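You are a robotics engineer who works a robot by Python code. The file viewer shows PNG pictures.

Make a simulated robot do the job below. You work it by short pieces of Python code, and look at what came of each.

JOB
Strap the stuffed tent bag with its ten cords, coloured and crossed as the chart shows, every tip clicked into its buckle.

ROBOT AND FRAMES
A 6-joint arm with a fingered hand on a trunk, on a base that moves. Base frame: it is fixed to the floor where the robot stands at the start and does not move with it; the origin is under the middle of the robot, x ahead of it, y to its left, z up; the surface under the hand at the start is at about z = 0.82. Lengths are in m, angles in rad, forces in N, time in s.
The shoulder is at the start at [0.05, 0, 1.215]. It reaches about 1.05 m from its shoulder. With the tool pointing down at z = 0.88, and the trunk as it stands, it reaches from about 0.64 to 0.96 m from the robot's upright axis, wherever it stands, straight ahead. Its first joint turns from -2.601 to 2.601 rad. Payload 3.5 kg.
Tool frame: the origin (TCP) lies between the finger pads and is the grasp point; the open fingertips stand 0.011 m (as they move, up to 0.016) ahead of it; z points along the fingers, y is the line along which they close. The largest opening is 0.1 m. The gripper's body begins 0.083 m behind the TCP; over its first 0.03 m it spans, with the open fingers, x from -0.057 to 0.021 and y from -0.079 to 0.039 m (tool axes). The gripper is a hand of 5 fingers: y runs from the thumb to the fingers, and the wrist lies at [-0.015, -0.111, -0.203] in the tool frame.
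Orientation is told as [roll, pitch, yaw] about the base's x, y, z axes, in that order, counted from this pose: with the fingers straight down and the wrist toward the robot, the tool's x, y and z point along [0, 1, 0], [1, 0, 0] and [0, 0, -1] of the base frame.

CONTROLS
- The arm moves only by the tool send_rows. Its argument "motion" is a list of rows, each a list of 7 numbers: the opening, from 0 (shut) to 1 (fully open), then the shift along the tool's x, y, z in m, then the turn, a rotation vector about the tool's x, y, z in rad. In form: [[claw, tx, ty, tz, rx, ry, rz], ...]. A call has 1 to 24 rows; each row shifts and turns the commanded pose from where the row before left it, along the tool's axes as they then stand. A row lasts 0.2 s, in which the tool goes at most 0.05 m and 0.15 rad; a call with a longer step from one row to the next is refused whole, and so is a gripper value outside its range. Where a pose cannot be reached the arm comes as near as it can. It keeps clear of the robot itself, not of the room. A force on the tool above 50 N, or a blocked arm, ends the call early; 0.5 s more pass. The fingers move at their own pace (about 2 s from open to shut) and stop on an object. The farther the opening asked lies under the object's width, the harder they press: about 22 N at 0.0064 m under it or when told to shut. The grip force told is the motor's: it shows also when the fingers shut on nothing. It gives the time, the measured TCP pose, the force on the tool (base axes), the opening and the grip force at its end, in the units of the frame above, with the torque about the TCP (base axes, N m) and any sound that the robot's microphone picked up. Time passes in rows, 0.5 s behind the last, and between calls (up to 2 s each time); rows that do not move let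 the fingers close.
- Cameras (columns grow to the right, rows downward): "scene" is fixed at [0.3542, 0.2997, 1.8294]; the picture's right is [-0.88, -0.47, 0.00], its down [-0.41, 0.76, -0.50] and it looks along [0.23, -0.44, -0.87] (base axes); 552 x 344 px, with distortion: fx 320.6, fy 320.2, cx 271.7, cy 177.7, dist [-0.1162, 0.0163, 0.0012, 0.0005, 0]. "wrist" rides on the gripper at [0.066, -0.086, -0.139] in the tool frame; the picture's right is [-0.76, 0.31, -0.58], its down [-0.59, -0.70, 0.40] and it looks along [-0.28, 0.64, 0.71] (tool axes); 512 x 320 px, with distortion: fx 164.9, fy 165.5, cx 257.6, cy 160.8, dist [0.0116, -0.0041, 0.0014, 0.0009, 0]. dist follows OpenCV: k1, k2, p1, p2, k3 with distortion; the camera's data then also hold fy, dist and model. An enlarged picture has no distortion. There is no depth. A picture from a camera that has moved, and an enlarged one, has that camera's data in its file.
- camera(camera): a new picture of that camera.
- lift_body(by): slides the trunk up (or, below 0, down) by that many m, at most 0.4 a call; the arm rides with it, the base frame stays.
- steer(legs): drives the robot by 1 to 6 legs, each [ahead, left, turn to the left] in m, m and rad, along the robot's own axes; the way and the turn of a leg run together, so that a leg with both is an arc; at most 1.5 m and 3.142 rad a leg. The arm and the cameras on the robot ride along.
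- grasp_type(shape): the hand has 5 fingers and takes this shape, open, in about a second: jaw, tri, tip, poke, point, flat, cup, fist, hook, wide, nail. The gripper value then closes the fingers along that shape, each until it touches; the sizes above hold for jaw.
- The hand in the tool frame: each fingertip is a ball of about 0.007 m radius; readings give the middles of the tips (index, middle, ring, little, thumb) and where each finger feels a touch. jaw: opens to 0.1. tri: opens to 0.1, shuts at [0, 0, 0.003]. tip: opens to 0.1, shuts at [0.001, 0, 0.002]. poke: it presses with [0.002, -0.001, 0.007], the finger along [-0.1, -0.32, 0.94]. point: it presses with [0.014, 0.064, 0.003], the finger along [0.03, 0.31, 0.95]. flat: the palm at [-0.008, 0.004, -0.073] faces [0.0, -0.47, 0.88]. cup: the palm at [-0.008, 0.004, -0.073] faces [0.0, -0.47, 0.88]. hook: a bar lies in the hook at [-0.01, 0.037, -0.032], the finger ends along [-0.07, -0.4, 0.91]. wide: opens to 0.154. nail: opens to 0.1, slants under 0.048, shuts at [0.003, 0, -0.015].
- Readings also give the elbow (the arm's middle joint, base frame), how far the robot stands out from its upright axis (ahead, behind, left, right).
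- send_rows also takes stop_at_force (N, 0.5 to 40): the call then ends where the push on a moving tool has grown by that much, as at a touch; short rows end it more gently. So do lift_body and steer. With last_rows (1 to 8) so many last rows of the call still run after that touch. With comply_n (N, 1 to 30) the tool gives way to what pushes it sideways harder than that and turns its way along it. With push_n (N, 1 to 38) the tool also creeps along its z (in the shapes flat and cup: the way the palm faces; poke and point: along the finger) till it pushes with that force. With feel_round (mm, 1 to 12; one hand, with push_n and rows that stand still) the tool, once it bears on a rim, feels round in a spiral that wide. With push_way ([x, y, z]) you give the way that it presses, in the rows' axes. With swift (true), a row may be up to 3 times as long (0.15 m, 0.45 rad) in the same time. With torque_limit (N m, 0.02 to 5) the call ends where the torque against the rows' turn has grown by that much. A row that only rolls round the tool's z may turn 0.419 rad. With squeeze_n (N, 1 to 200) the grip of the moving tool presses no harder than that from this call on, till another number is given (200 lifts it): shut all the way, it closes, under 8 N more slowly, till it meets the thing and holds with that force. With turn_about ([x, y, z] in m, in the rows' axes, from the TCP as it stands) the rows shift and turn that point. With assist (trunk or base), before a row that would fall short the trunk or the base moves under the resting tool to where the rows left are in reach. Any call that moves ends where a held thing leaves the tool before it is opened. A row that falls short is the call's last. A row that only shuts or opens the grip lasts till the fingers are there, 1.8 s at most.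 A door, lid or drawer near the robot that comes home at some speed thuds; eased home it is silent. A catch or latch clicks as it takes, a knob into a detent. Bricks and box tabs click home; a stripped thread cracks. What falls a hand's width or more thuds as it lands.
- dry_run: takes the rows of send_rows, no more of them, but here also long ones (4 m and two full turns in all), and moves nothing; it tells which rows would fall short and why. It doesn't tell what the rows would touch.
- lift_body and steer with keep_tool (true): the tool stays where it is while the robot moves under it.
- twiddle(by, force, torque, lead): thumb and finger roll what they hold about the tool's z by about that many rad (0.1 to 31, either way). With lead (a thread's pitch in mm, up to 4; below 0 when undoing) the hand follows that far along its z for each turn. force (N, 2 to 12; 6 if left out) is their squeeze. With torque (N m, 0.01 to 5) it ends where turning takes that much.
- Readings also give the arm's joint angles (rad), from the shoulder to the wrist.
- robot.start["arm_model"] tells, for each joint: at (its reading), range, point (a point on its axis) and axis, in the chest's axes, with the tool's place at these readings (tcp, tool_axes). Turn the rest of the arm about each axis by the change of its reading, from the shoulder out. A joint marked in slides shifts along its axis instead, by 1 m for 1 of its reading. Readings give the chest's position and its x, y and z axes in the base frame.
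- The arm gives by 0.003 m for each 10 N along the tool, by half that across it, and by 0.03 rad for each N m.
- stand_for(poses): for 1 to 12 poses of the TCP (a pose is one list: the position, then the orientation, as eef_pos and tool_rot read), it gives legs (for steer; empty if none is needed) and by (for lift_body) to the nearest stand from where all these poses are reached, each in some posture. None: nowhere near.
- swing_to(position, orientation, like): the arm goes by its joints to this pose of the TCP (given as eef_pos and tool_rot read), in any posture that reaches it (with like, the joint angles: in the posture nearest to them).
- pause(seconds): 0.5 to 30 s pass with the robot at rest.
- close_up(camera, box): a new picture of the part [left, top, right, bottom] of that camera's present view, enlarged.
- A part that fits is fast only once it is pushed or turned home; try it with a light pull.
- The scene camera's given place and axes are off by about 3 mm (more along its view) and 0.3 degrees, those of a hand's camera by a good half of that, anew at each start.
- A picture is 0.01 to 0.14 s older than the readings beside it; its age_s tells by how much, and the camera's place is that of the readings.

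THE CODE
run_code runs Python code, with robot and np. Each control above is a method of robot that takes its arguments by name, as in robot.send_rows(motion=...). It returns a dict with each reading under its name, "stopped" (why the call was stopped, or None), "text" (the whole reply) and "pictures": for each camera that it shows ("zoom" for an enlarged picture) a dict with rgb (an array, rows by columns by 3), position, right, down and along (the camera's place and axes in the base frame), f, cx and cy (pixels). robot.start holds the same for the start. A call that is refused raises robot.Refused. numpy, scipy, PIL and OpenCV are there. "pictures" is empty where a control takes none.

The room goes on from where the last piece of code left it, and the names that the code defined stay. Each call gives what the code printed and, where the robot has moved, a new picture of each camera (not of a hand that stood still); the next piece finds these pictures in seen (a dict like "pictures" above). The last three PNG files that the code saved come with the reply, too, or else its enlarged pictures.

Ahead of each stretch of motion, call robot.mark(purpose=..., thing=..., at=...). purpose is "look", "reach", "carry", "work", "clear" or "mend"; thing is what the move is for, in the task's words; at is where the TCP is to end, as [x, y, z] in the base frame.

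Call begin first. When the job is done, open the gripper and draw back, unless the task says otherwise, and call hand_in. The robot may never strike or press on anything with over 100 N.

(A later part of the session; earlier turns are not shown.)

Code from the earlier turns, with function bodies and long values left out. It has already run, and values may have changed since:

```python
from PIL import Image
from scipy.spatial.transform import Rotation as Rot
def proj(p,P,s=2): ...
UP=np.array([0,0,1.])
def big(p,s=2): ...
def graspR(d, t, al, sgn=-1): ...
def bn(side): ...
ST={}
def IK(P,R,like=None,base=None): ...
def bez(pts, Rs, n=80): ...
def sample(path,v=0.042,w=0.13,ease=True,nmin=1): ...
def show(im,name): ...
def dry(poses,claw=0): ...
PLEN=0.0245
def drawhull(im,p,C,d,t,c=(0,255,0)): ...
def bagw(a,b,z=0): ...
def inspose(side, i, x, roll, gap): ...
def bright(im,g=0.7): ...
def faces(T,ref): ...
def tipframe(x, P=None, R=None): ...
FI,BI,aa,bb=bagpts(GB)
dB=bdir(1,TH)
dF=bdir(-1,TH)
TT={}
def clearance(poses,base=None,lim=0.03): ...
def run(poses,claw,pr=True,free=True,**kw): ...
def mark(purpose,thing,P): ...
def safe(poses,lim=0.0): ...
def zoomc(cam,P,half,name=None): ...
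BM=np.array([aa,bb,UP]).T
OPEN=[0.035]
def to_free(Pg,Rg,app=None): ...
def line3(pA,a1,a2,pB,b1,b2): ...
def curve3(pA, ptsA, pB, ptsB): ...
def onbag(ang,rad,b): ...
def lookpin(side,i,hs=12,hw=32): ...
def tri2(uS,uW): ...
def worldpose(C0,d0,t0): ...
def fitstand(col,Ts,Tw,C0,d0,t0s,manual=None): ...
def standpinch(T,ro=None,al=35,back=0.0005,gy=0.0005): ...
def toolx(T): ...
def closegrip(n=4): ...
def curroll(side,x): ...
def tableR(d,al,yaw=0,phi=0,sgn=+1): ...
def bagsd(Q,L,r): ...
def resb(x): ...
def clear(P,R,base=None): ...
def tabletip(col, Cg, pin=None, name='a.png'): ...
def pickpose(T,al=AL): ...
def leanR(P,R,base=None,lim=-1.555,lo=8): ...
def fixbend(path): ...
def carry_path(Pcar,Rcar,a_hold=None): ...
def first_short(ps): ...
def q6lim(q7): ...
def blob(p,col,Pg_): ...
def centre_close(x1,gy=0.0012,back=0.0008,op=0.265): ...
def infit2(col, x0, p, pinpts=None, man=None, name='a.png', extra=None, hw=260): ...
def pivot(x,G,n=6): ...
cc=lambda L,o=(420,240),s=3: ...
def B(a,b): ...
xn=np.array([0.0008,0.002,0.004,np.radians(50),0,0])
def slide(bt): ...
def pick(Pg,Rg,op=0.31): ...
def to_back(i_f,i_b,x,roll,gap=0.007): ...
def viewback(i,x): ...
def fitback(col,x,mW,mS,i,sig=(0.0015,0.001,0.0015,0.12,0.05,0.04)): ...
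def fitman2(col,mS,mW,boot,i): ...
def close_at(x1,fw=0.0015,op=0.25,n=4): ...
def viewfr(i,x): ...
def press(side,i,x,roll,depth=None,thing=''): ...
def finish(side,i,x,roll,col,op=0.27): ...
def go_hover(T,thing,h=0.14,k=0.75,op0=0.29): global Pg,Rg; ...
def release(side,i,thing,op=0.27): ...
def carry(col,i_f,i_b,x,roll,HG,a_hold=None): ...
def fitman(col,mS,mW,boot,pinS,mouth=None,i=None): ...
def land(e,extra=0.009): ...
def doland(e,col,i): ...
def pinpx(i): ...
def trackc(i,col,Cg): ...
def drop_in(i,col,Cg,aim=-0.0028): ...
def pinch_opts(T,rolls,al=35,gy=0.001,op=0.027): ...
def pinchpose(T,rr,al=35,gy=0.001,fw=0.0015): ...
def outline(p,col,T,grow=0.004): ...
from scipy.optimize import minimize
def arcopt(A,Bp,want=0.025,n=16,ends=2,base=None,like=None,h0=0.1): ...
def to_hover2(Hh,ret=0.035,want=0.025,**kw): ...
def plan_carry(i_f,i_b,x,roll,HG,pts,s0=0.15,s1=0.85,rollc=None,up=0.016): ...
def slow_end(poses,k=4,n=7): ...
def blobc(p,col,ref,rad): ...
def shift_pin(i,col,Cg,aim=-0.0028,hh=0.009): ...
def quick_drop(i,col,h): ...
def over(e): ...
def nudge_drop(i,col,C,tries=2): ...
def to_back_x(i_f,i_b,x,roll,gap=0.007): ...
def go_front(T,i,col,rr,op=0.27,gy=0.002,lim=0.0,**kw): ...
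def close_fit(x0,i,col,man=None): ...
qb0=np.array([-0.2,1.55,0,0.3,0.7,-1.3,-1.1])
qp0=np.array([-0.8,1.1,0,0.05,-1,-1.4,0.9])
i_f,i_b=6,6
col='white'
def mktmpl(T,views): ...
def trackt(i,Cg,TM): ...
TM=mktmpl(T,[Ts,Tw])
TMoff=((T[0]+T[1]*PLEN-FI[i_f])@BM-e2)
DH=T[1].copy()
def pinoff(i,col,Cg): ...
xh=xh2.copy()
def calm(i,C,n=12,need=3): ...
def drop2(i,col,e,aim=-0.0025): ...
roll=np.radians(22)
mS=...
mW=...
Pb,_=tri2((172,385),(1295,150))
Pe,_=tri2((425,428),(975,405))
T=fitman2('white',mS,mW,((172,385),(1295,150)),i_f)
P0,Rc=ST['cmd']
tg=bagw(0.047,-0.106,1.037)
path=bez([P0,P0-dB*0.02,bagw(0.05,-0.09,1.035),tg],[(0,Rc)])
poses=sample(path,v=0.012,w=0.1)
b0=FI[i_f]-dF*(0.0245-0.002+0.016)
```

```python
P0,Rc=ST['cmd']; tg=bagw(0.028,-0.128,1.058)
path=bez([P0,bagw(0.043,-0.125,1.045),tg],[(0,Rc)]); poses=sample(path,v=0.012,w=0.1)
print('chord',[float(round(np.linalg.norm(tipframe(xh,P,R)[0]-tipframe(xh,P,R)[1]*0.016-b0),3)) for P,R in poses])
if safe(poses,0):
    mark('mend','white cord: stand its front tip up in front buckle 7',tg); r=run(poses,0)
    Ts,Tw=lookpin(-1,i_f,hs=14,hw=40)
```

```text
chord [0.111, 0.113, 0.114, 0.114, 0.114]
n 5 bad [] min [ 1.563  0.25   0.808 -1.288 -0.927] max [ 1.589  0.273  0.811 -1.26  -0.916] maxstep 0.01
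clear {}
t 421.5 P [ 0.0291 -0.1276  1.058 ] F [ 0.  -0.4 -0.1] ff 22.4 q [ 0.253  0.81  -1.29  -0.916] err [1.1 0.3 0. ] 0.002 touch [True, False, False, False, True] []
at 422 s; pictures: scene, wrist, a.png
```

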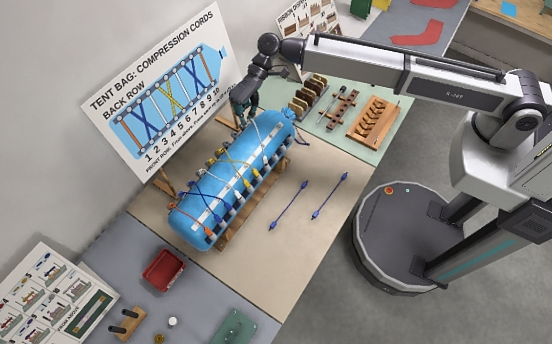

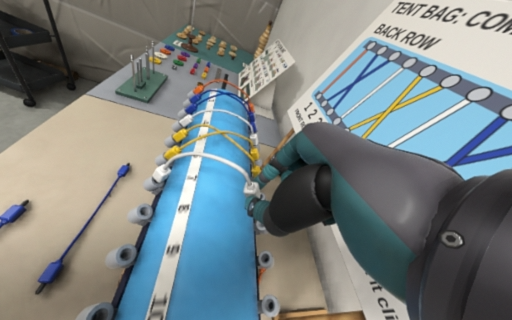

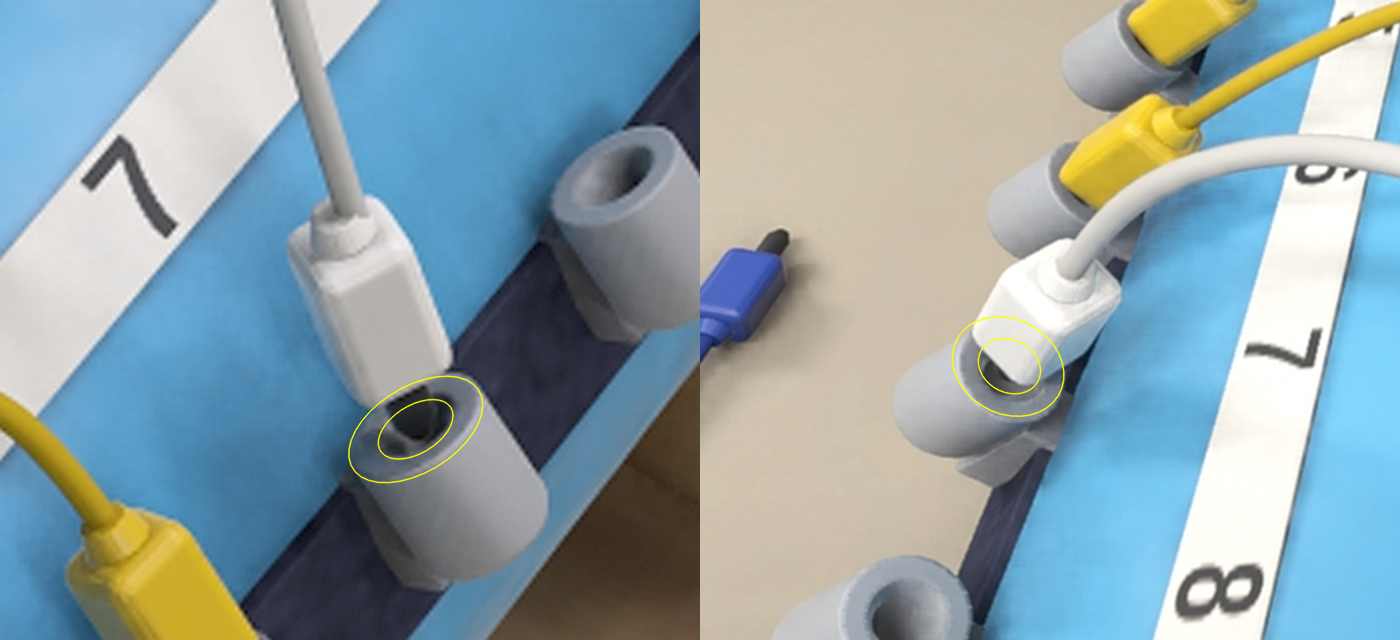

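```python
mS=[(287,248),(292,233),(315,220),(368,196),(382,202),(408,240),(428,290),(445,335),(453,360),(446,372),(410,390),(378,406),(362,398),(330,352),(305,295)]
mW=[(972,335),(978,315),(1000,275),(1030,255),(1058,238),(1072,242),(1113,278),(1122,296),(1100,325),(1070,355),(1040,383),(1022,383),(995,360)]
T=fitman2('white',mS,mW,((344,208),(1072,268)),i_f); print(T[1]@np.array([dF,bn(-1),bb]).T)
M,_=tri2((415,429),(1010,366)); print('mouth',((M-FI[i_f])@np.array([dF,bn(-1),bb]).T*1000).round(1))
Image.open('a.png').save('b.png')
p=zoomc('scene',FI[i_f],7); im=bright(big(p),0.6); drawhull(im,p,*T); show(im,'a.png')
```

```text
res mm 0.28 C [-0.0714 -0.0711  0.993 ] d [-0.3072  0.0338 -0.9511] t [-0.8123  0.5114  0.2805] off [ 0.7  0.1  0.6 -0. ]
pin [ 2.4 -0.6 -1.3] tilt 12.3
[ 0.9772 -0.2095  0.0338]
mouth [ 0.1 -0.1 -0. ]
at 422 s; pictures: b.png, a.png
```

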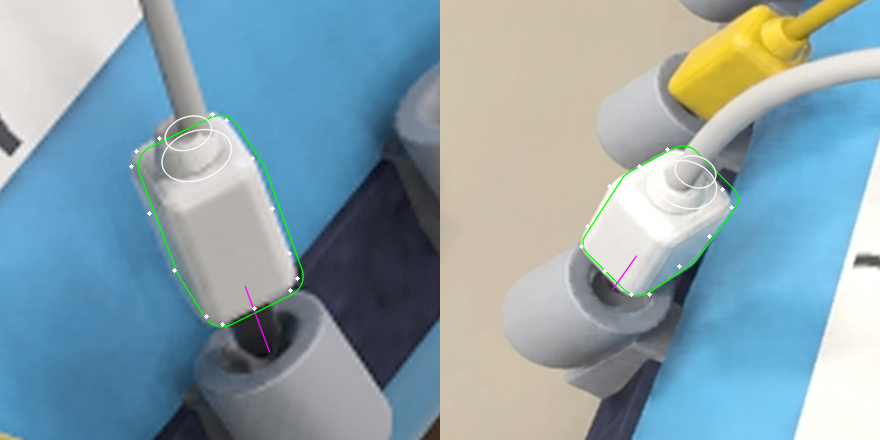

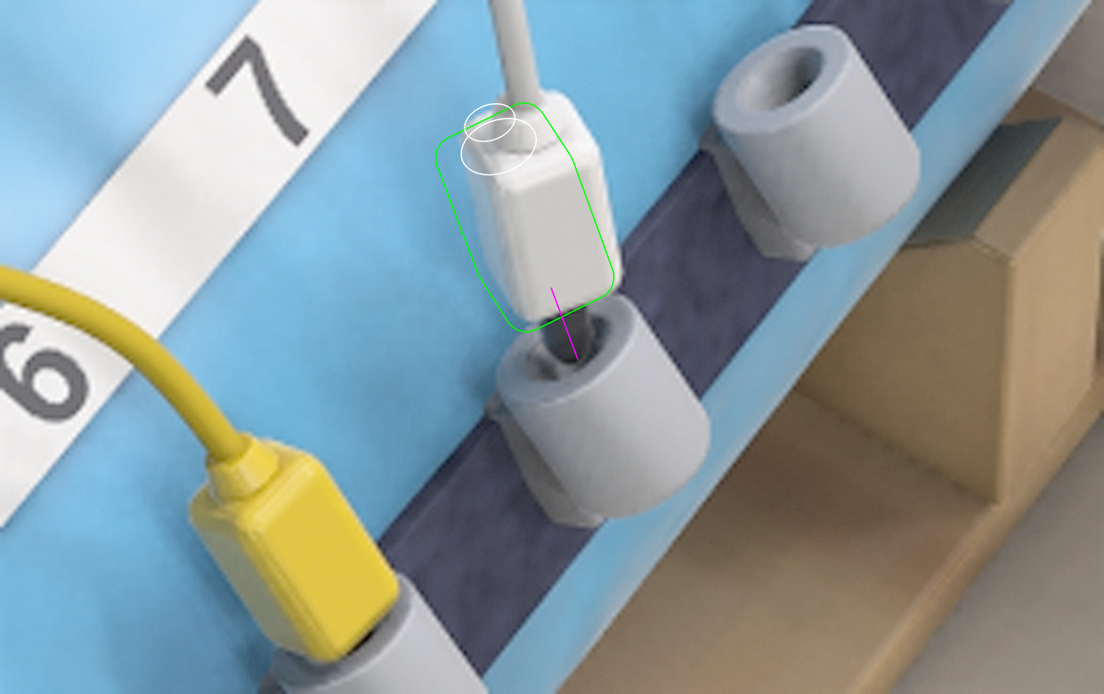

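```python
P0,Rc=ST['cmd']; Ppre,Rpre=inspose(1,i_b,xh,np.radians(18),0.009); Rl=Rot.from_rotvec(-bb*np.radians(5)).as_matrix()@Rpre
Rl=poses0R if 'poses0R' in globals() else Rot.from_rotvec(-bb*np.radians(8)).as_matrix()@inspose(1,i_b,np.array([0.002,0.0057,0.0037,np.radians(49),np.radians(3),0]),np.radians(18),0.009)[1]
tg=bagw(0.0085,-0.1105,1.0985)
path=bez([P0,bagw(0.015,-0.116,1.075),bagw(0.0085,-0.1105,1.085),tg],[(0,Rc),(0.6,Rl)]); poses=slow_end(sample(path,v=0.012,w=0.08),3,4); print(len(poses))
if safe(poses,0):
    mark('mend','free white pin back above front buckle 7',tg); r=run(poses,0,free=False)
    okc,C=calm(i_f,FI[i_f]+UP*0.028+aa*0.003-bb*0.002,need=2)
    Ts,Tw=lookpin(-1,i_f,hs=14,hw=36)
```

```text
8
n 8 bad [] min [ 1.597  0.222  0.681 -1.278 -0.966] max [ 1.665  0.247  0.794 -1.216 -0.921] maxstep 0.04
clear {}
t 424.1 P [ 0.0084 -0.1103  1.0992] F [-0.3 -0.3  0.8] ff 21.6 q [ 0.225  0.684 -1.229 -0.949] err [-0.1  0.2  0.7] 0.002 touch [True, False, False, False, True] []
match [0.83, 0.78] [0.0009, 0.0009] 424.8 [-4.3 -6.1  3.5] [0.0009, 0.014, 0.0029] [-0.0003, -0.0079, 0.0019]
match [0.85, 0.8] [0.001, 0.001] 426.1 [-4.1 -4.3  3.7] [0.0009, 0.014, 0.0029] [0.0014, -0.0089, 0.0029]
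match [0.85, 0.8] [0.001, 0.001] 426.6 [-4.1 -4.3  3.7] [0.0009, 0.014, 0.0029] [0.0014, -0.0089, 0.0029]
match [0.85, 0.8] [0.001, 0.001] 427.1 [-4.1 -4.3  3.7] [0.0009, 0.014, 0.0029] [0.0014, -0.0089, 0.0029]
at 427 s; pictures: scene, wrist, a.png
```

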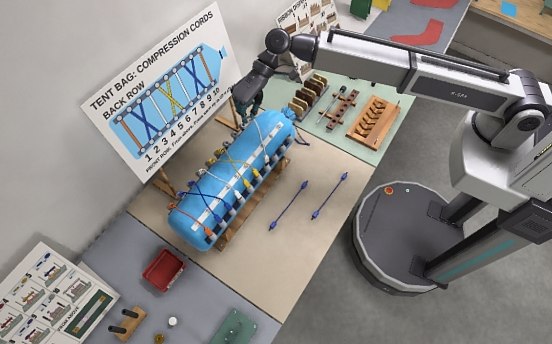

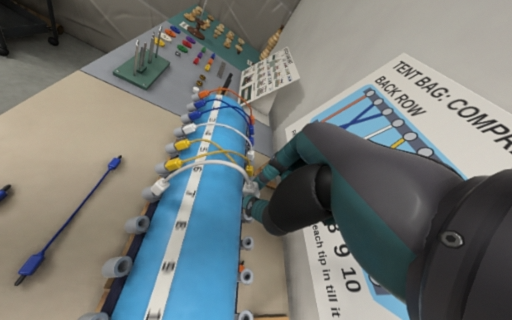

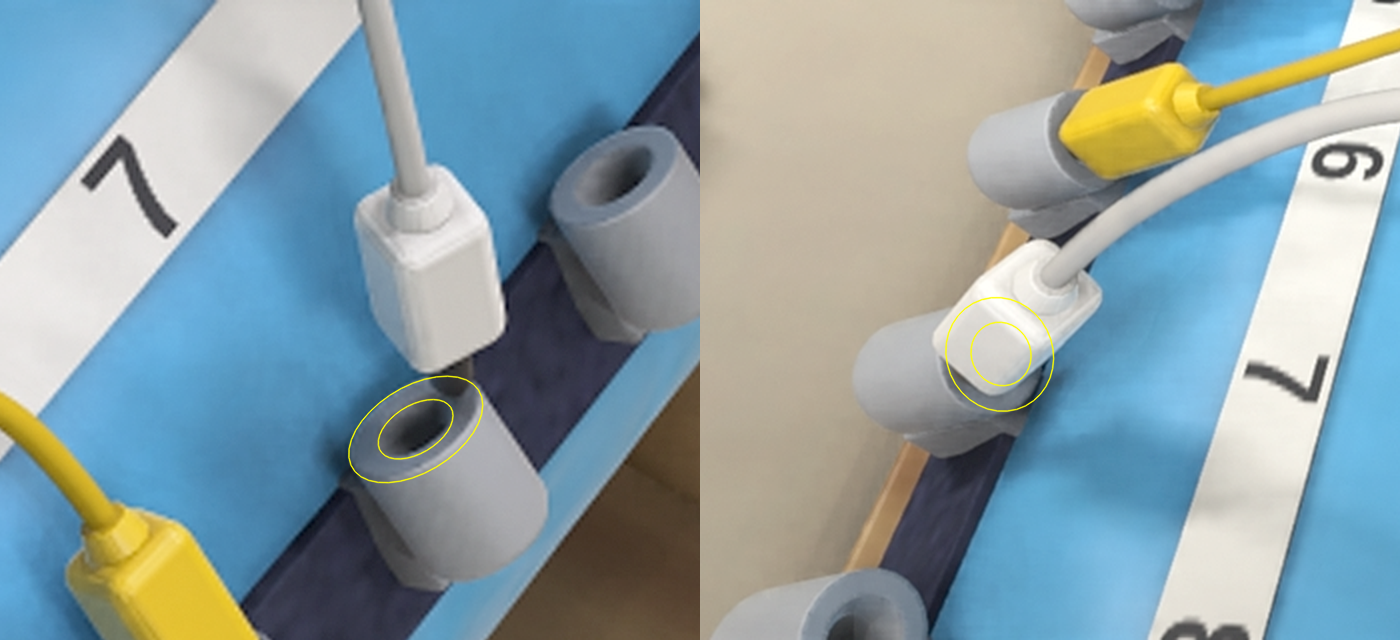

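```python
T,e2=fitman('white',[(354,213),(358,200),(390,183),(432,164),(448,170),(483,212),(492,245),(499,285),(505,322),(497,336),(463,355),(428,372),(410,365),(373,318),(361,265)],
 [(933,338),(942,317),(975,282),(1005,258),(1033,240),(1050,243),(1096,283),(1103,302),(1075,330),(1040,362),(1005,391),(987,391),(958,368)],((412,188),(1058,272)),(457,395),mouth=None,i=i_f)
def settracker(T,e2):
    global TM,TMoff,DH
    TM=mktmpl(T,[Ts,Tw]); TMoff=((T[0]+T[1]*PLEN-FI[i_f])@BM-e2); DH=T[1].copy()
settracker(T,e2)
```

```text
res mm 0.11 C [-0.0774 -0.0761  0.9996] d [-0.1557  0.053  -0.9864] t [-0.8899  0.426   0.1634] off [ 1.   0.1  0.5 -0. ]
mouth [0. 0. 0.] pin-mouth [-3.  -5.8  3.3] pin px [459.326  393.8546] hang [-0.09   0.036 -0.124]
at 427 s; pictures: a.png
```

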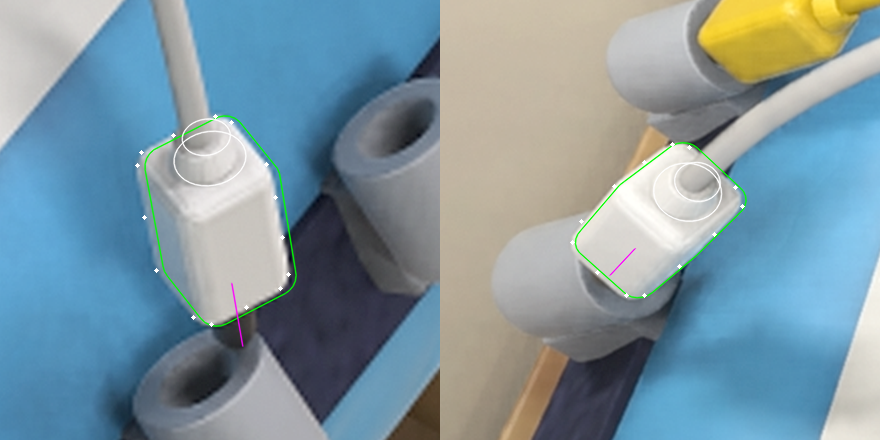

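```python
def nudge(i,col,e,C,aim=(-0.0008,0,0.0045)):
    P0,Rc=ST['cmd']; dv=BM@(np.array(aim)-e); L=np.linalg.norm(dv); n=4 if L<0.008 else 7
    mark('carry','free %s pin into the funnel of front buckle %d'%(col,i+1),P0+dv-UP*0.014)
    run([(P0+dv*(1-np.cos(np.pi*s))/2,Rc) for s in np.linspace(0,1,n+1)[1:]],0,free=False); return C+dv
C=nudge(i_f,col,e2+np.array([0.0005,0.0005,0]),T[0],aim=(-0.0008,0,0.005))
okc,C=calm(i_f,C,need=2)
Ts,Tw=lookpin(-1,i_f,hs=14,hw=36); print(proj(Ts,FI[i_f]+UP*0.004-aa*0.0008)-[200,0])
```

```text
t 428.1 P [ 0.009  -0.1054  1.1006] F [ 0.3  0.3 -0.2] ff 22.0 q [ 0.227  0.682 -1.225 -0.944] err [-1.2 -0.1  0.4] 0.002 touch [True, False, False, False, True] []
match [0.98, 0.97] [0.0008, 0.0008] 428.8 [-1.3 -0.7  4.3] [0.0009, 0.014, 0.0029] [0.0014, -0.0089, 0.0029]
match [0.98, 0.97] [0.0008, 0.0008] 429.3 [-1.3 -0.6  4.3] [0.0009, 0.014, 0.0029] [0.0014, -0.0089, 0.0029]
match [0.98, 0.97] [0.0008, 0.0008] 429.8 [-1.3 -0.7  4.3] [0.0009, 0.014, 0.0029] [0.0014, -0.0089, 0.0029]
[419.7068 414.9261]
at 430 s; pictures: scene, wrist, a.png
```

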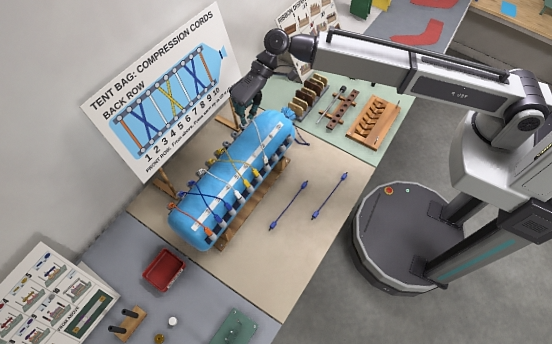

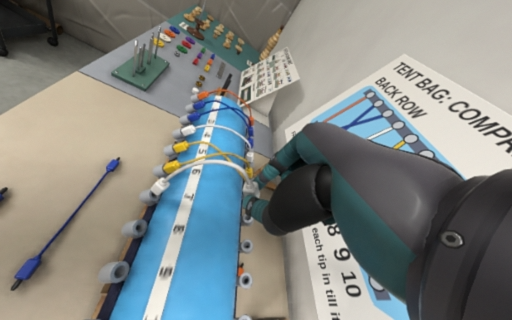

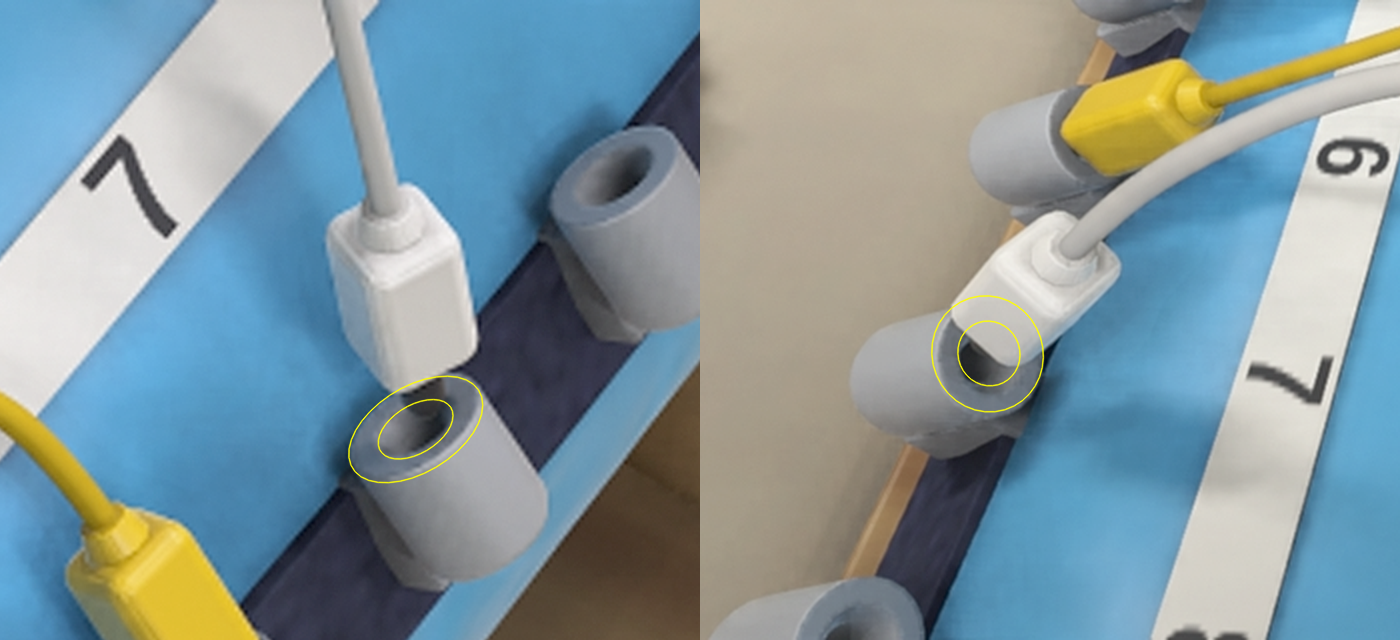

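```python
def drop2(i,col,e,aim=-0.0007):
    P0,Rc=ST['cmd']; L=P0+BM@np.array([aim-e[0],-e[1],0]); h=e[2]
    ps=[(P0+(L-P0)*0.85-UP*(h*0.6),Rc),(L-UP*(h+0.002),Rc),(L-UP*(h+0.0055)+aa*0.0007,Rc),(L-UP*(h+0.008)+aa*0.002,Rc),(L-UP*(h+0.0095)+aa*0.0035,Rc)]
    mark('carry','free %s pin into the funnel of front buckle %d'%(col,i+1),ps[-1][0]); return run(ps,0)
e,C=pinoff(i_f,col,C)
if abs(e[1])<0.002 and -0.003<e[0]<0.001: drop2(i_f,col,e)
Ts,Tw=lookpin(-1,i_f,hs=14,hw=36); e,C=pinoff(i_f,col,C-UP*0.008)
```

```text
match [0.98, 0.97] [0.0008, 0.0008] pin-mouth [-1.3 -0.7  4.3]
t 431.1 P [ 0.014  -0.1054  1.0865] F [ 0.5  1.  -0.3] ff 22.1 q [ 0.23   0.688 -1.211 -0.958] err [-0.3 -0.9  0.1] 0.002 touch [True, False, False, False, True] []
match [0.93, 0.83] [0.0005, 0.0005] pin-mouth [-2.   1.2 -0.5]
at 431 s; pictures: scene, wrist, a.png
```

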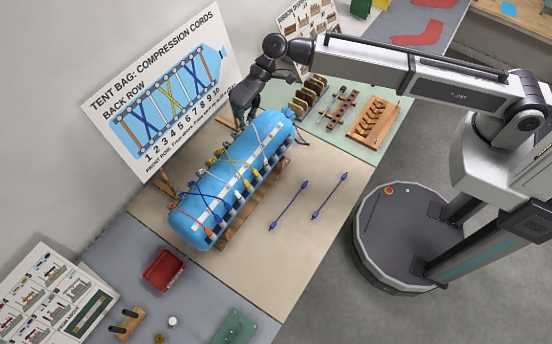

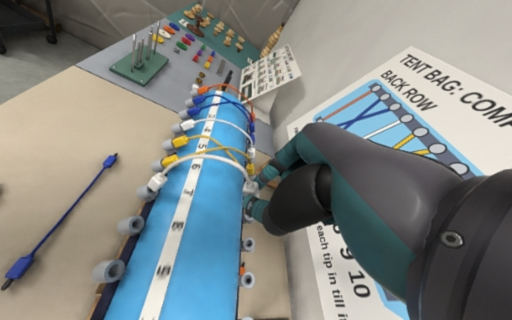

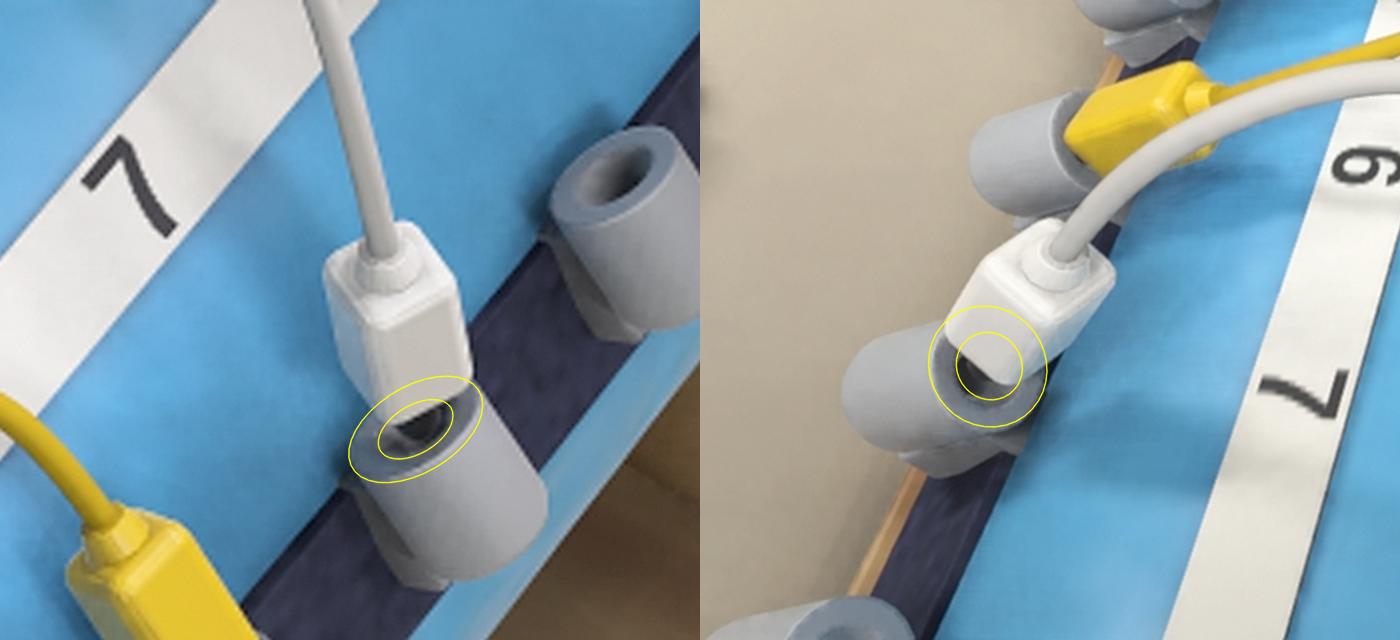

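```python
P0,Rc=ST['cmd']; Ppre,Rpre=inspose(1,i_b,xh,roll,0.007); tg=bagw(0.047,-0.128,1.04)
path=bez([P0,bagw(0.026,-0.122,1.068),tg],[(0,Rc),(1,Rpre)]); poses=sample(path,v=0.013,w=0.08)
print('chord',[float(round(np.linalg.norm(tipframe(xh,P,R)[0]-tipframe(xh,P,R)[1]*0.016-b0),3)) for P,R in poses])
if safe(poses,0):
    mark('carry','white tip to back buckle 7',Ppre); r=run(poses,0)
    Ts,Tw=lookpin(-1,i_f,hs=14,hw=40)
```

```text
chord [0.113, 0.113, 0.113, 0.115, 0.118, 0.119]
n 6 bad [] min [ 1.565  0.232  0.7   -1.275 -0.957] max [ 1.639  0.268  0.812 -1.22  -0.938] maxstep 0.03
clear {}
t 432.9 P [ 0.0467 -0.1267  1.041 ] F [-0.7 -0.8  0.2] ff 21.7 q [ 0.269  0.808 -1.269 -0.937] err [-0.2  1.3  1. ] 0.008 touch [True, False, False, False, True] []
at 433 s; pictures: scene, wrist, a.png
```

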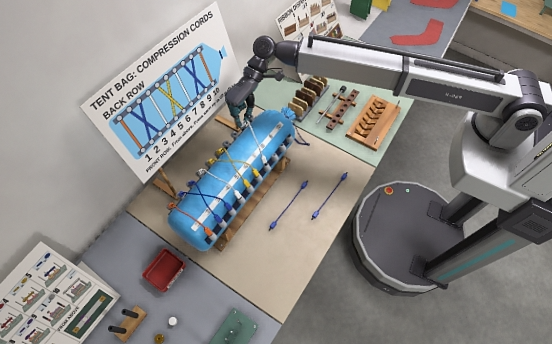

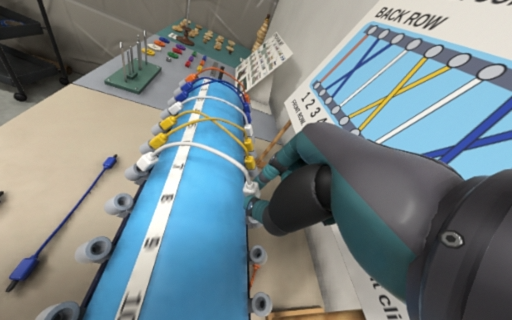

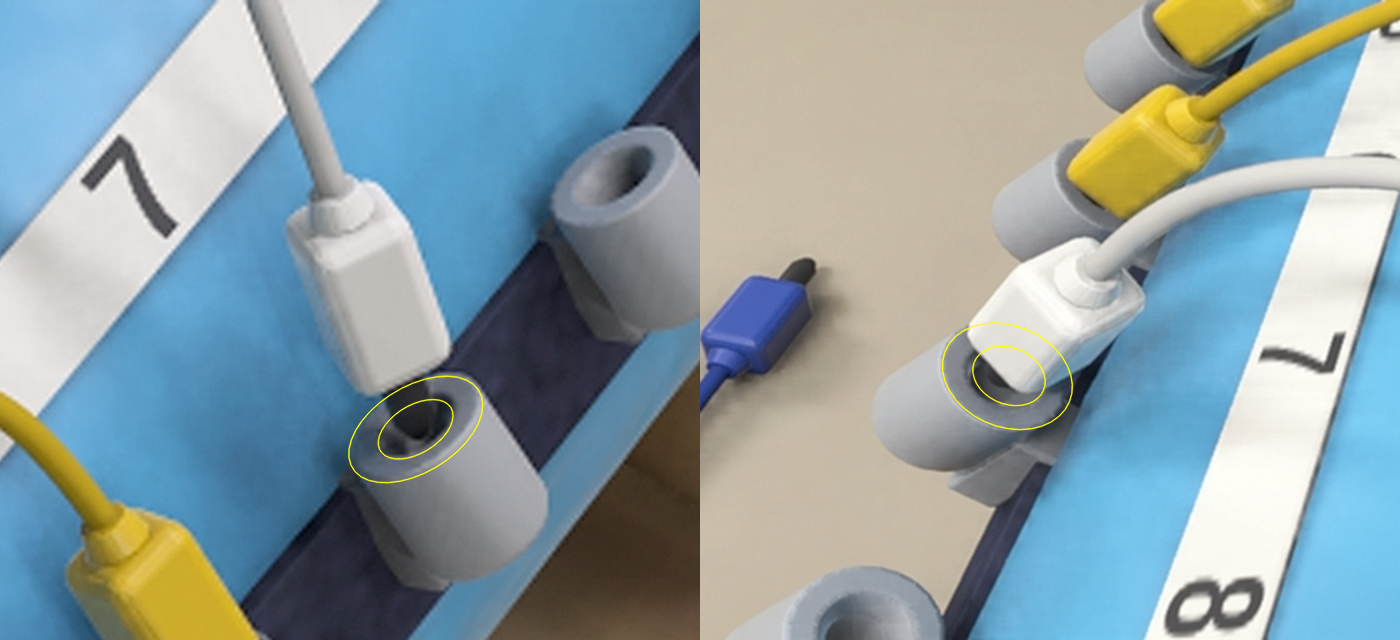

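```python
for a_,b_ in((-0.69,-0.47),(-0.682,-0.47),(-0.682,-0.48),(-0.69,-0.45),(-0.68,-0.45)):
    bs=B(a_,b_); o=[]
    for k in('B2','B1'):
        q=IK(*pickpose(TT[k]),like=qp0,base=bs); o.append((k,float(q[3].round(3))))
    for ib,rd,x in((6,5,xh),(6,9,xh),(6,12,xh),(8,10,xn),(7,9,xn),(9,10,xn)):
        q=IK(*inspose(1,ib,x,np.radians(rd),-0.0195),like=qb0,base=bs); o.append((ib+1,rd,float(q[3].round(3)),float(q[5].round(2))))
    print(a_,b_,o)
for rd in(5,9): OPEN[0]=0.027; clearance([inspose(1,6,xh,np.radians(rd),-0.013)],base=B(-0.682,-0.47))
```

```text
-0.69 -0.47 [('B2', 0.016), ('B1', 0.149), (7, 5, 0.342, -1.45), (7, 9, 0.332, -1.4), (7, 12, 0.324, -1.37), (9, 10, 0.291, -1.42), (8, 9, 0.304, -1.39), (10, 10, 0.282, -1.46)]
-0.682 -0.47 [('B2', 0.012), ('B1', 0.145), (7, 5, 0.335, -1.45), (7, 9, 0.324, -1.4), (7, 12, 0.316, -1.36), (9, 10, 0.283, -1.41), (8, 9, 0.297, -1.39), (10, 10, 0.274, -1.46)]
-0.682 -0.48 [('B2', 0.019), ('B1', 0.152), (7, 5, 0.338, -1.44), (7, 9, 0.328, -1.39), (7, 12, 0.32, -1.36), (9, 10, 0.285, -1.41), (8, 9, 0.3, -1.38), (10, 10, 0.276, -1.45)]
-0.69 -0.45 [('B2', 0.002), ('B1', 0.134), (7, 5, 0.336, -1.46), (7, 9, 0.326, -1.42), (7, 12, 0.318, -1.38), (9, 10, 0.287, -1.43), (8, 9, 0.299, -1.41), (10, 10, 0.279, -1.47)]
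-0.68 -0.45 [('B2', -0.004), ('B1', 0.129), (7, 5, 0.326, -1.46), (7, 9, 0.316, -1.41), (7, 12, 0.308, -1.38), (9, 10, 0.277, -1.43), (8, 9, 0.29, -1.4), (10, 10, 0.269, -1.47)]
clear {'bag': (10, 'ttip', 0), 'buckle': (4, 'itip', 0), 'chart': (26, 'palm1', 0), 'blocks': (14, 'itip', 0), 'cords': (19, 'imid', 0)}
clear {'bag': (8, 'ttip', 0), 'buckle': (4, 'itip', 0), 'chart': (26, 'palm1', 0), 'blocks': (15, 'itip', 0), 'cords': (22, 'imid', 0)}
at 433 s; pictures: none, as the robot has not moved
```

```python
bt=B(-0.682,-0.468); roll=np.radians(9); Ppre,Rpre=inspose(1,i_b,xh,roll,0.007)
mark('carry','white tip to back buckle 7',Ppre); cmd0=ST['cmd']; slide(bt)
P0,Rc=ST['cmd']
path=bez([P0,bagw(0.056,-0.09,1.04),Ppre-dB*0.015,Ppre],[(0,Rc),(0.6,Rpre)]); poses=sample(path,v=0.016,w=0.08); OPEN[0]=0.016
print(dry(poses+[inspose(1,i_b,xh,roll,g) for g in(0,-0.007,-0.014,-0.0195)]))
if safe(poses,0):
    r=run(poses,0)
    Ts,Tw=lookpin(-1,i_f,hs=14,hw=40); Image.open('a.png').save('b.png'); viewback(i_b,xh)
```

```text
t 434.9 base [-0.6829 -0.4689] -0.0001999999973333334 moved [ 0.7 -2.1  0.7] stop None []
every row is in reach
n 7 bad [] min [ 1.537  0.247  0.73  -1.433 -1.074] max [ 1.57   0.311  0.813 -1.342 -1.   ] maxstep 0.03
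clear {'bag': (15, 'ttip', 6), 'buckle': (22, 'itip', 6), 'blocks': (21, 'itip', 6), 'cords': (27, 'itip', 6)}
t 436.5 P [ 0.0649 -0.0738  1.0008] F [ 0.   0.  -0.4] ff 22.2 q [ 0.312  0.733 -1.417 -1.073] err [-1.2 -0.4 -0.9] 0.005 touch [True, False, False, False, True] []
296 128; 366 160; [-6.9 -0.6 -0.2] [0.001, 0.0093, 0.0029] [0.0004, -0.0036, 0.0017]
at 437 s; pictures: scene, wrist, b.png, a.png
```

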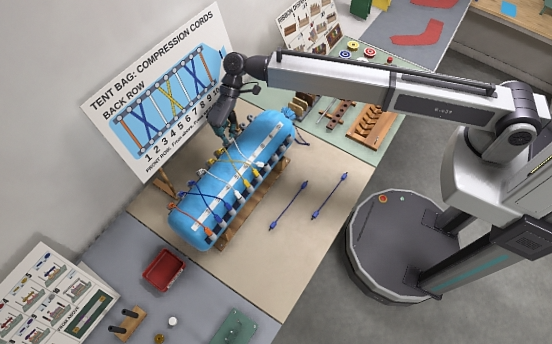

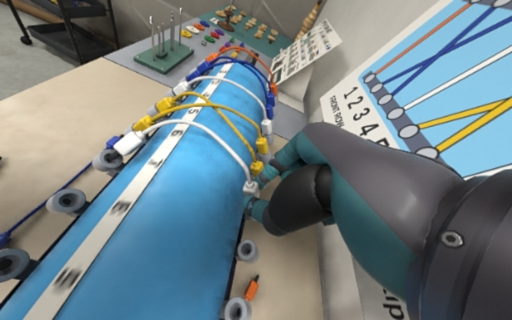

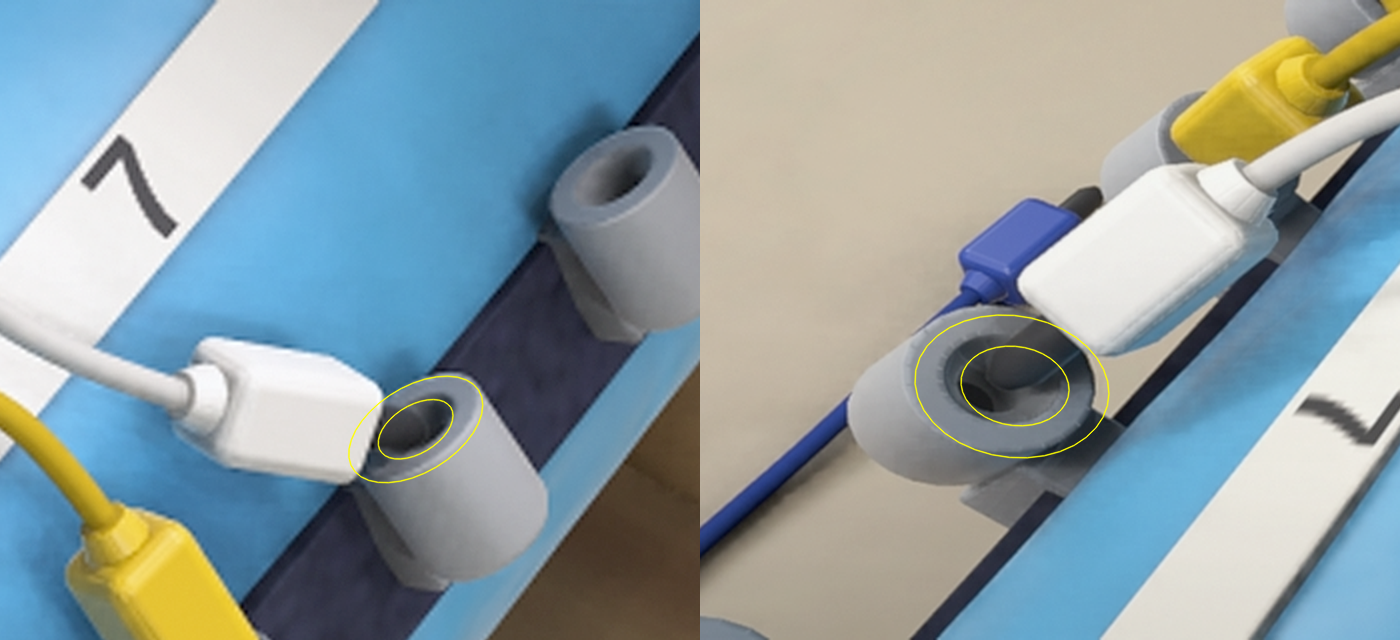

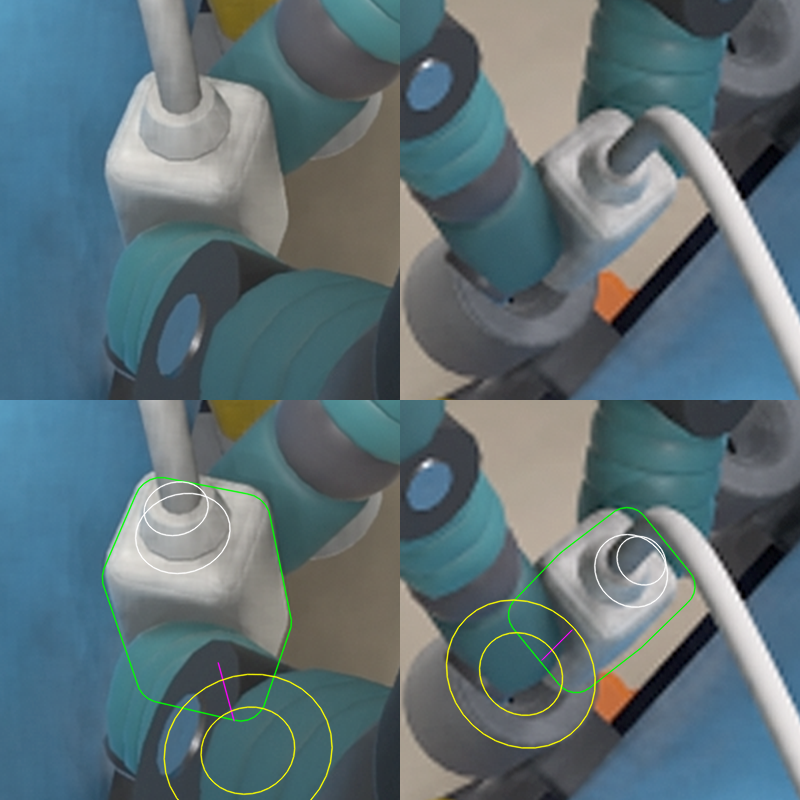

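```python
xh[0]=0.003; xh[3]=np.radians(47); OPEN[0]=0.02
ok=finish(1,i_b,xh,roll,'white',op=0.29); print(ok, ST['r']['fingertips'][0],ST['r']['fingertips'][4])
Ts,Tw=lookpin(-1,i_f,hs=14,hw=40)
```

```text
clear {'bag': (9, 'ttip', 0), 'buckle': (3, 'itip', 0)}
t 438.9 P [ 0.0768 -0.0743  0.9854] F [-6.89  0.93 13.79] ff 22.1 q [ 0.323  0.731 -1.391 -1.101] err [-2.2 -0.8  6.5] 0.006 touch [True, False, False, False, True] ['heard: snap']
pin [12.8  1.5 -0.9] F [-15.4   0.9   0.2]
pull: pin [10.6 -0.4  0.4] F [ 1.9 -2.5 -1.3] None
t 441.7 P [ 0.0733 -0.074   0.9886] F [-0.69 -0.26 -1.  ] ff 0.0 q [ 0.318  0.724 -1.393 -1.094] err [ 0.1 -0.8 -0.2] 0.006 touch [] []
True [-0.0001, 0.0244, 0.0046] [-0.0005, -0.022, 0.0032]
at 442 s; pictures: scene, wrist, a.png
```

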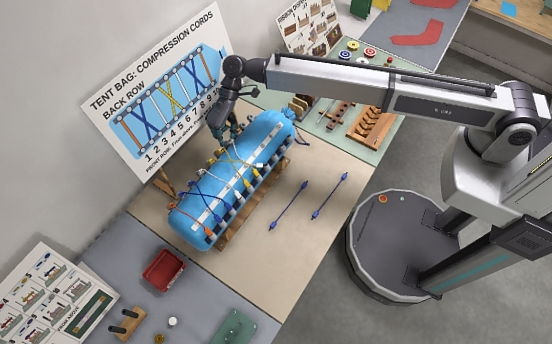

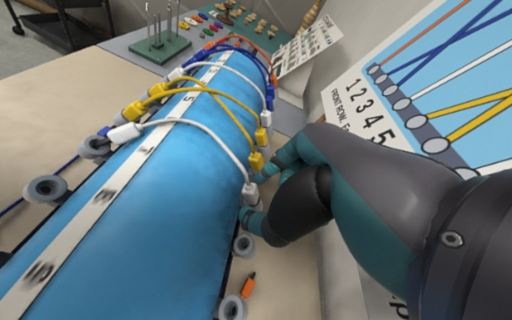

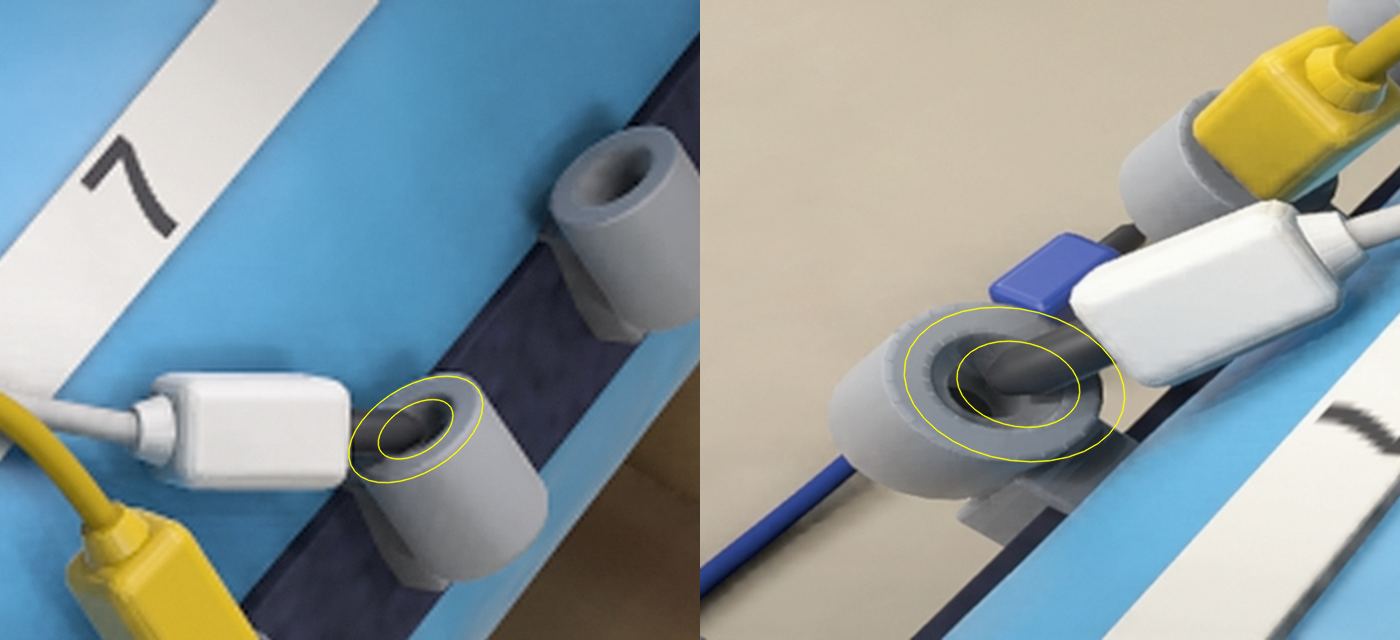

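```python
mS=[(152,385),(165,374),(220,374),(280,374),(335,377),(350,390),(349,430),(347,475),(335,489),(270,489),(200,489),(175,487),(155,475)]
mW=[(1070,297),(1082,278),(1140,252),(1200,225),(1255,202),(1275,202),(1335,285),(1336,312),(1290,333),(1230,360),(1170,385),(1145,383),(1105,340)]
Pb,_=tri2((137,428),(1352,235)); Pe,_=tri2((425,428),(992,372)); d0=(Pe-Pb)/np.linalg.norm(Pe-Pb); print(np.linalg.norm(Pe-Pb)); t0=bn(-1)-d0*(bn(-1)@d0); t0/=np.linalg.norm(t0)
T=fitstand(col,Ts,Tw,Pb+d0*0.016,d0,[Rot.from_rotvec(d0*np.radians(a)).as_matrix()@t0 for a in(-20,10)],manual=[[(u+200,v) for u,v in mS],[(u-550,v) for u,v in mW]])
FB=np.array([dF,bn(-1),bb]).T
print('pin',((T[0]+T[1]*PLEN-FI[i_f])@FB*1000).round(1),T[1]@FB,'C',((T[0]-FI[i_f])@FB*1000).round(1))
for al in(35,20,50): print('al',al); pinch_opts(T,(-20,-10,0,10),op=0.023,al=al)
```

```text
0.03938064500854115
res mm 0.19 C [-0.0651 -0.0529  0.9812] d [-0.6062 -0.7034 -0.3712] t [-0.6758  0.2095  0.7067] off [ 0.8 -0.   0.4 -0.1]
pin [ 0.8  1.5 -1.2] [ 0.6246  0.3394 -0.7034] C [-14.5  -6.9  16. ]
al 35
block roll 13.0
-20 [-0.43  1.54  0.    0.3   0.47 -1.86 -1.7 ] False clear {'bag': (-4, 'ttip', 0), 'buckle': (4, 'itip', 0), 'blocks': (3, 'itip', 0), 'cords': (-1, 'ring', 0)}
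-10 [-0.47  1.55  0.    0.29  0.34 -1.78 -1.61] False clear {'bag': (-1, 'ttip', 0), 'buckle': (3, 'itip', 0), 'blocks': (0, 'mid', 0), 'cords': (0, 'mid', 0)}
0 [-0.51  1.56  0.    0.28  0.2  -1.72 -1.52] False clear {'bag': (2, 'ttip', 0), 'buckle': (2, 'itip', 0), 'blocks': (-3, 'mid', 0), 'cords': (-2, 'little', 0)}
10 [-0.55  1.56  0.    0.27  0.05 -1.67 -1.41] False clear {'bag': (3, 'itip', 0), 'buckle': (2, 'imid', 0), 'blocks': (-6, 'mid', 0), 'cords': (-2, 'little', 0)}
al 20
block roll 13.0
-20 [-0.41  1.55  0.    0.25  0.51 -1.67 -1.86] True clear {'bag': (-4, 'ttip', 0), 'buckle': (4, 'itip', 0), 'blocks': (3, 'itip', 0), 'cords': (5, 'ring', 0)}
-10 [-0.46  1.56  0.    0.23  0.36 -1.59 -1.77] True clear {'bag': (-1, 'ttip', 0), 'buckle': (3, 'itip', 0), 'blocks': (2, 'itip', 0), 'cords': (5, 'ring', 0)}
0 [-0.51  1.57  0.    0.22  0.2  -1.52 -1.67] True clear {'bag': (2, 'ttip', 0), 'buckle': (2, 'itip', 0), 'blocks': (1, 'mid', 0), 'cords': (6, 'ring', 0)}
10 [-0.56  1.57  0.    0.21  0.04 -1.47 -1.56] True clear {'bag': (3, 'itip', 0), 'buckle': (2, 'imid', 0), 'blocks': (-2, 'mid', 0), 'cords': (5, 'mid', 0)}
al 50
block roll 13.0
-20 [-0.44  1.51  0.    0.35  0.46 -2.04 -1.54] False clear {'bag': (-5, 'ttip', 0), 'buckle': (4, 'itip', 0), 'blocks': (-1, 'mid', 0), 'cords': (-5, 'mid', 0)}
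-10 [-0.47  1.53  0.    0.34  0.34 -1.97 -1.46] False clear {'bag': (-1, 'little', 0), 'buckle': (3, 'itip', 0), 'blocks': (-4, 'imid', 0), 'cords': (-5, 'palm1', 0)}
0 [-0.5   1.54  0.    0.33  0.22 -1.91 -1.36] False clear {'bag': (-4, 'little', 0), 'buckle': (2, 'itip', 0), 'blocks': (-7, 'imid', 0), 'cords': (-7, 'palm1', 0)}
10 [-0.54  1.55  0.    0.32  0.1  -1.86 -1.26] False clear {'bag': (-6, 'little', 0), 'buckle': (3, 'imid', 0), 'blocks': (-10, 'imid', 0), 'cords': (-8, 'palm1', 0)}
at 442 s; pictures: a.png
```

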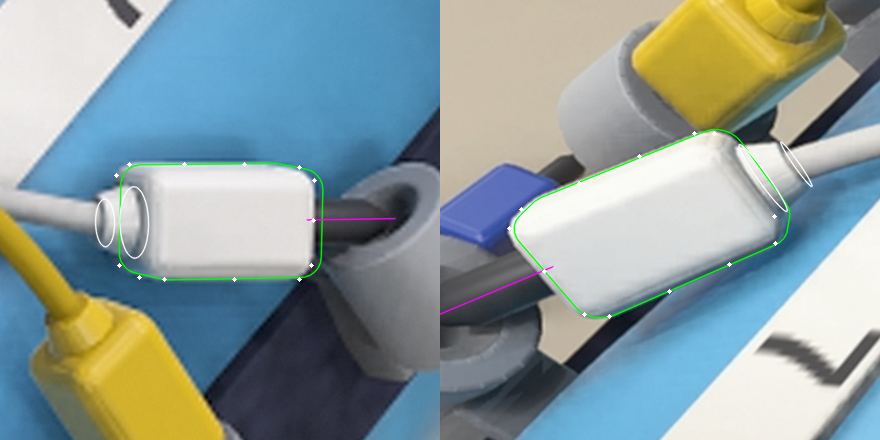

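```python
def pinchv(T,v):
    al,rr,yaw,fw,up,gy=v; C,d,t=T; tt=faces(T,bn(-1)); Q=Rot.from_rotvec(tt*np.radians(yaw)).as_matrix(); d2=Q@d
    t2=Rot.from_rotvec(d2*np.radians(rr)).as_matrix()@tt; R=graspR(d2,t2,np.radians(al),+1)
    return C+d*fw/1000+tt*up/1000-R@np.array([0.0008,gy/1000,0.0027]),R
OPEN[0]=0.024
def cost(v):
    P,R=pinchv(T,v); m=[]
    for s in(0,0.006,0.012):
        c=clear(P-R[:,2]*s,R); m+=[x[0]+(0.002 if x[1] in('mid','ring','little') else 0) for x in c.values()]
    m=np.array(m)*1000; q=IK(P,R,like=np.array([-0.5,1.55,0,0.22,0.2,-1.5,-1.6]))
    return np.log(np.exp(-m/0.7).sum())*0.7+((v[0]-28)/15)**2*0.5+(v[1]/13)**2+(v[2]/13)**2+(v[3]/3)**2+(v[4]/2.2)**2+((v[5]-1)/1.5)**2+max(0,q6lim(q[6])+0.03-q[5])*60
s=minimize(cost,[20,-10,0,0,1,1],method='Nelder-Mead',options=dict(maxfev=500,initial_simplex=np.array([20,-10,0,0,1,1])+np.vstack([np.zeros(6),np.diag([5,5,5,1,1,1])]))); v=s.x; print(v.round(1),s.fun)
Pg,Rg=pinchv(T,v); print(IK(Pg,Rg).round(2)); clearance([(Pg,Rg)]); print(Rg.T@T[1])
```

```text
[ 4.9 -3.9 15.8  2.6  0.4  1.4] -0.6843226160711848
[-0.58  1.57  0.    0.19  0.   -1.43 -1.91]
clear {'bag': (6, 'itip', 0), 'buckle': (6, 'itip', 0), 'blocks': (8, 'mid', 0), 'cords': (15, 'curl', 0)}
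[0.9569 0.2724 0.1011]
at 442 s; pictures: none, as the robot has not moved
```

```python
def cost2(u,al):
    v=np.r_[al,u]; return cost(v)+(v[2]/10)**2
for al in(22,28):
    s=minimize(cost2,[-8,4,1,0.5,1],args=(al,),method='Nelder-Mead',options=dict(maxfev=300,initial_simplex=np.array([-8,4,1,0.5,1])+np.vstack([np.zeros(5),np.diag([5,5,1,1,1])]))); v=np.r_[al,s.x]; print(v.round(1),s.fun)
    Pg,Rg=pinchv(T,v); print(IK(Pg,Rg).round(2),{k:(round(a*1000,1),n) for k,(a,n) in clear(Pg,Rg).items() if a<0.012})
    if al==22: v22=v
```

```text
[ 22.  -12.    3.9   2.7   0.6   1.5] 1.1572303702171038
[-0.52  1.57  0.    0.24  0.16 -1.59 -1.67] {'bag': (3.2, 'ttip'), 'buckle': (3.5, 'itip'), 'blocks': (0.5, 'mid'), 'cords': (5.9, 'ring')}
[ 28.  -11.5  -9.1   3.1   0.2   1.7] 4.472688953969378
[-0.49  1.57  0.    0.22  0.25 -1.52 -1.51] {'bag': (3.3, 'ttip'), 'buckle': (2.4, 'itip'), 'blocks': (-0.3, 'mid'), 'cords': (-1.2, 'ring')}
at 442 s; pictures: none, as the robot has not moved
```

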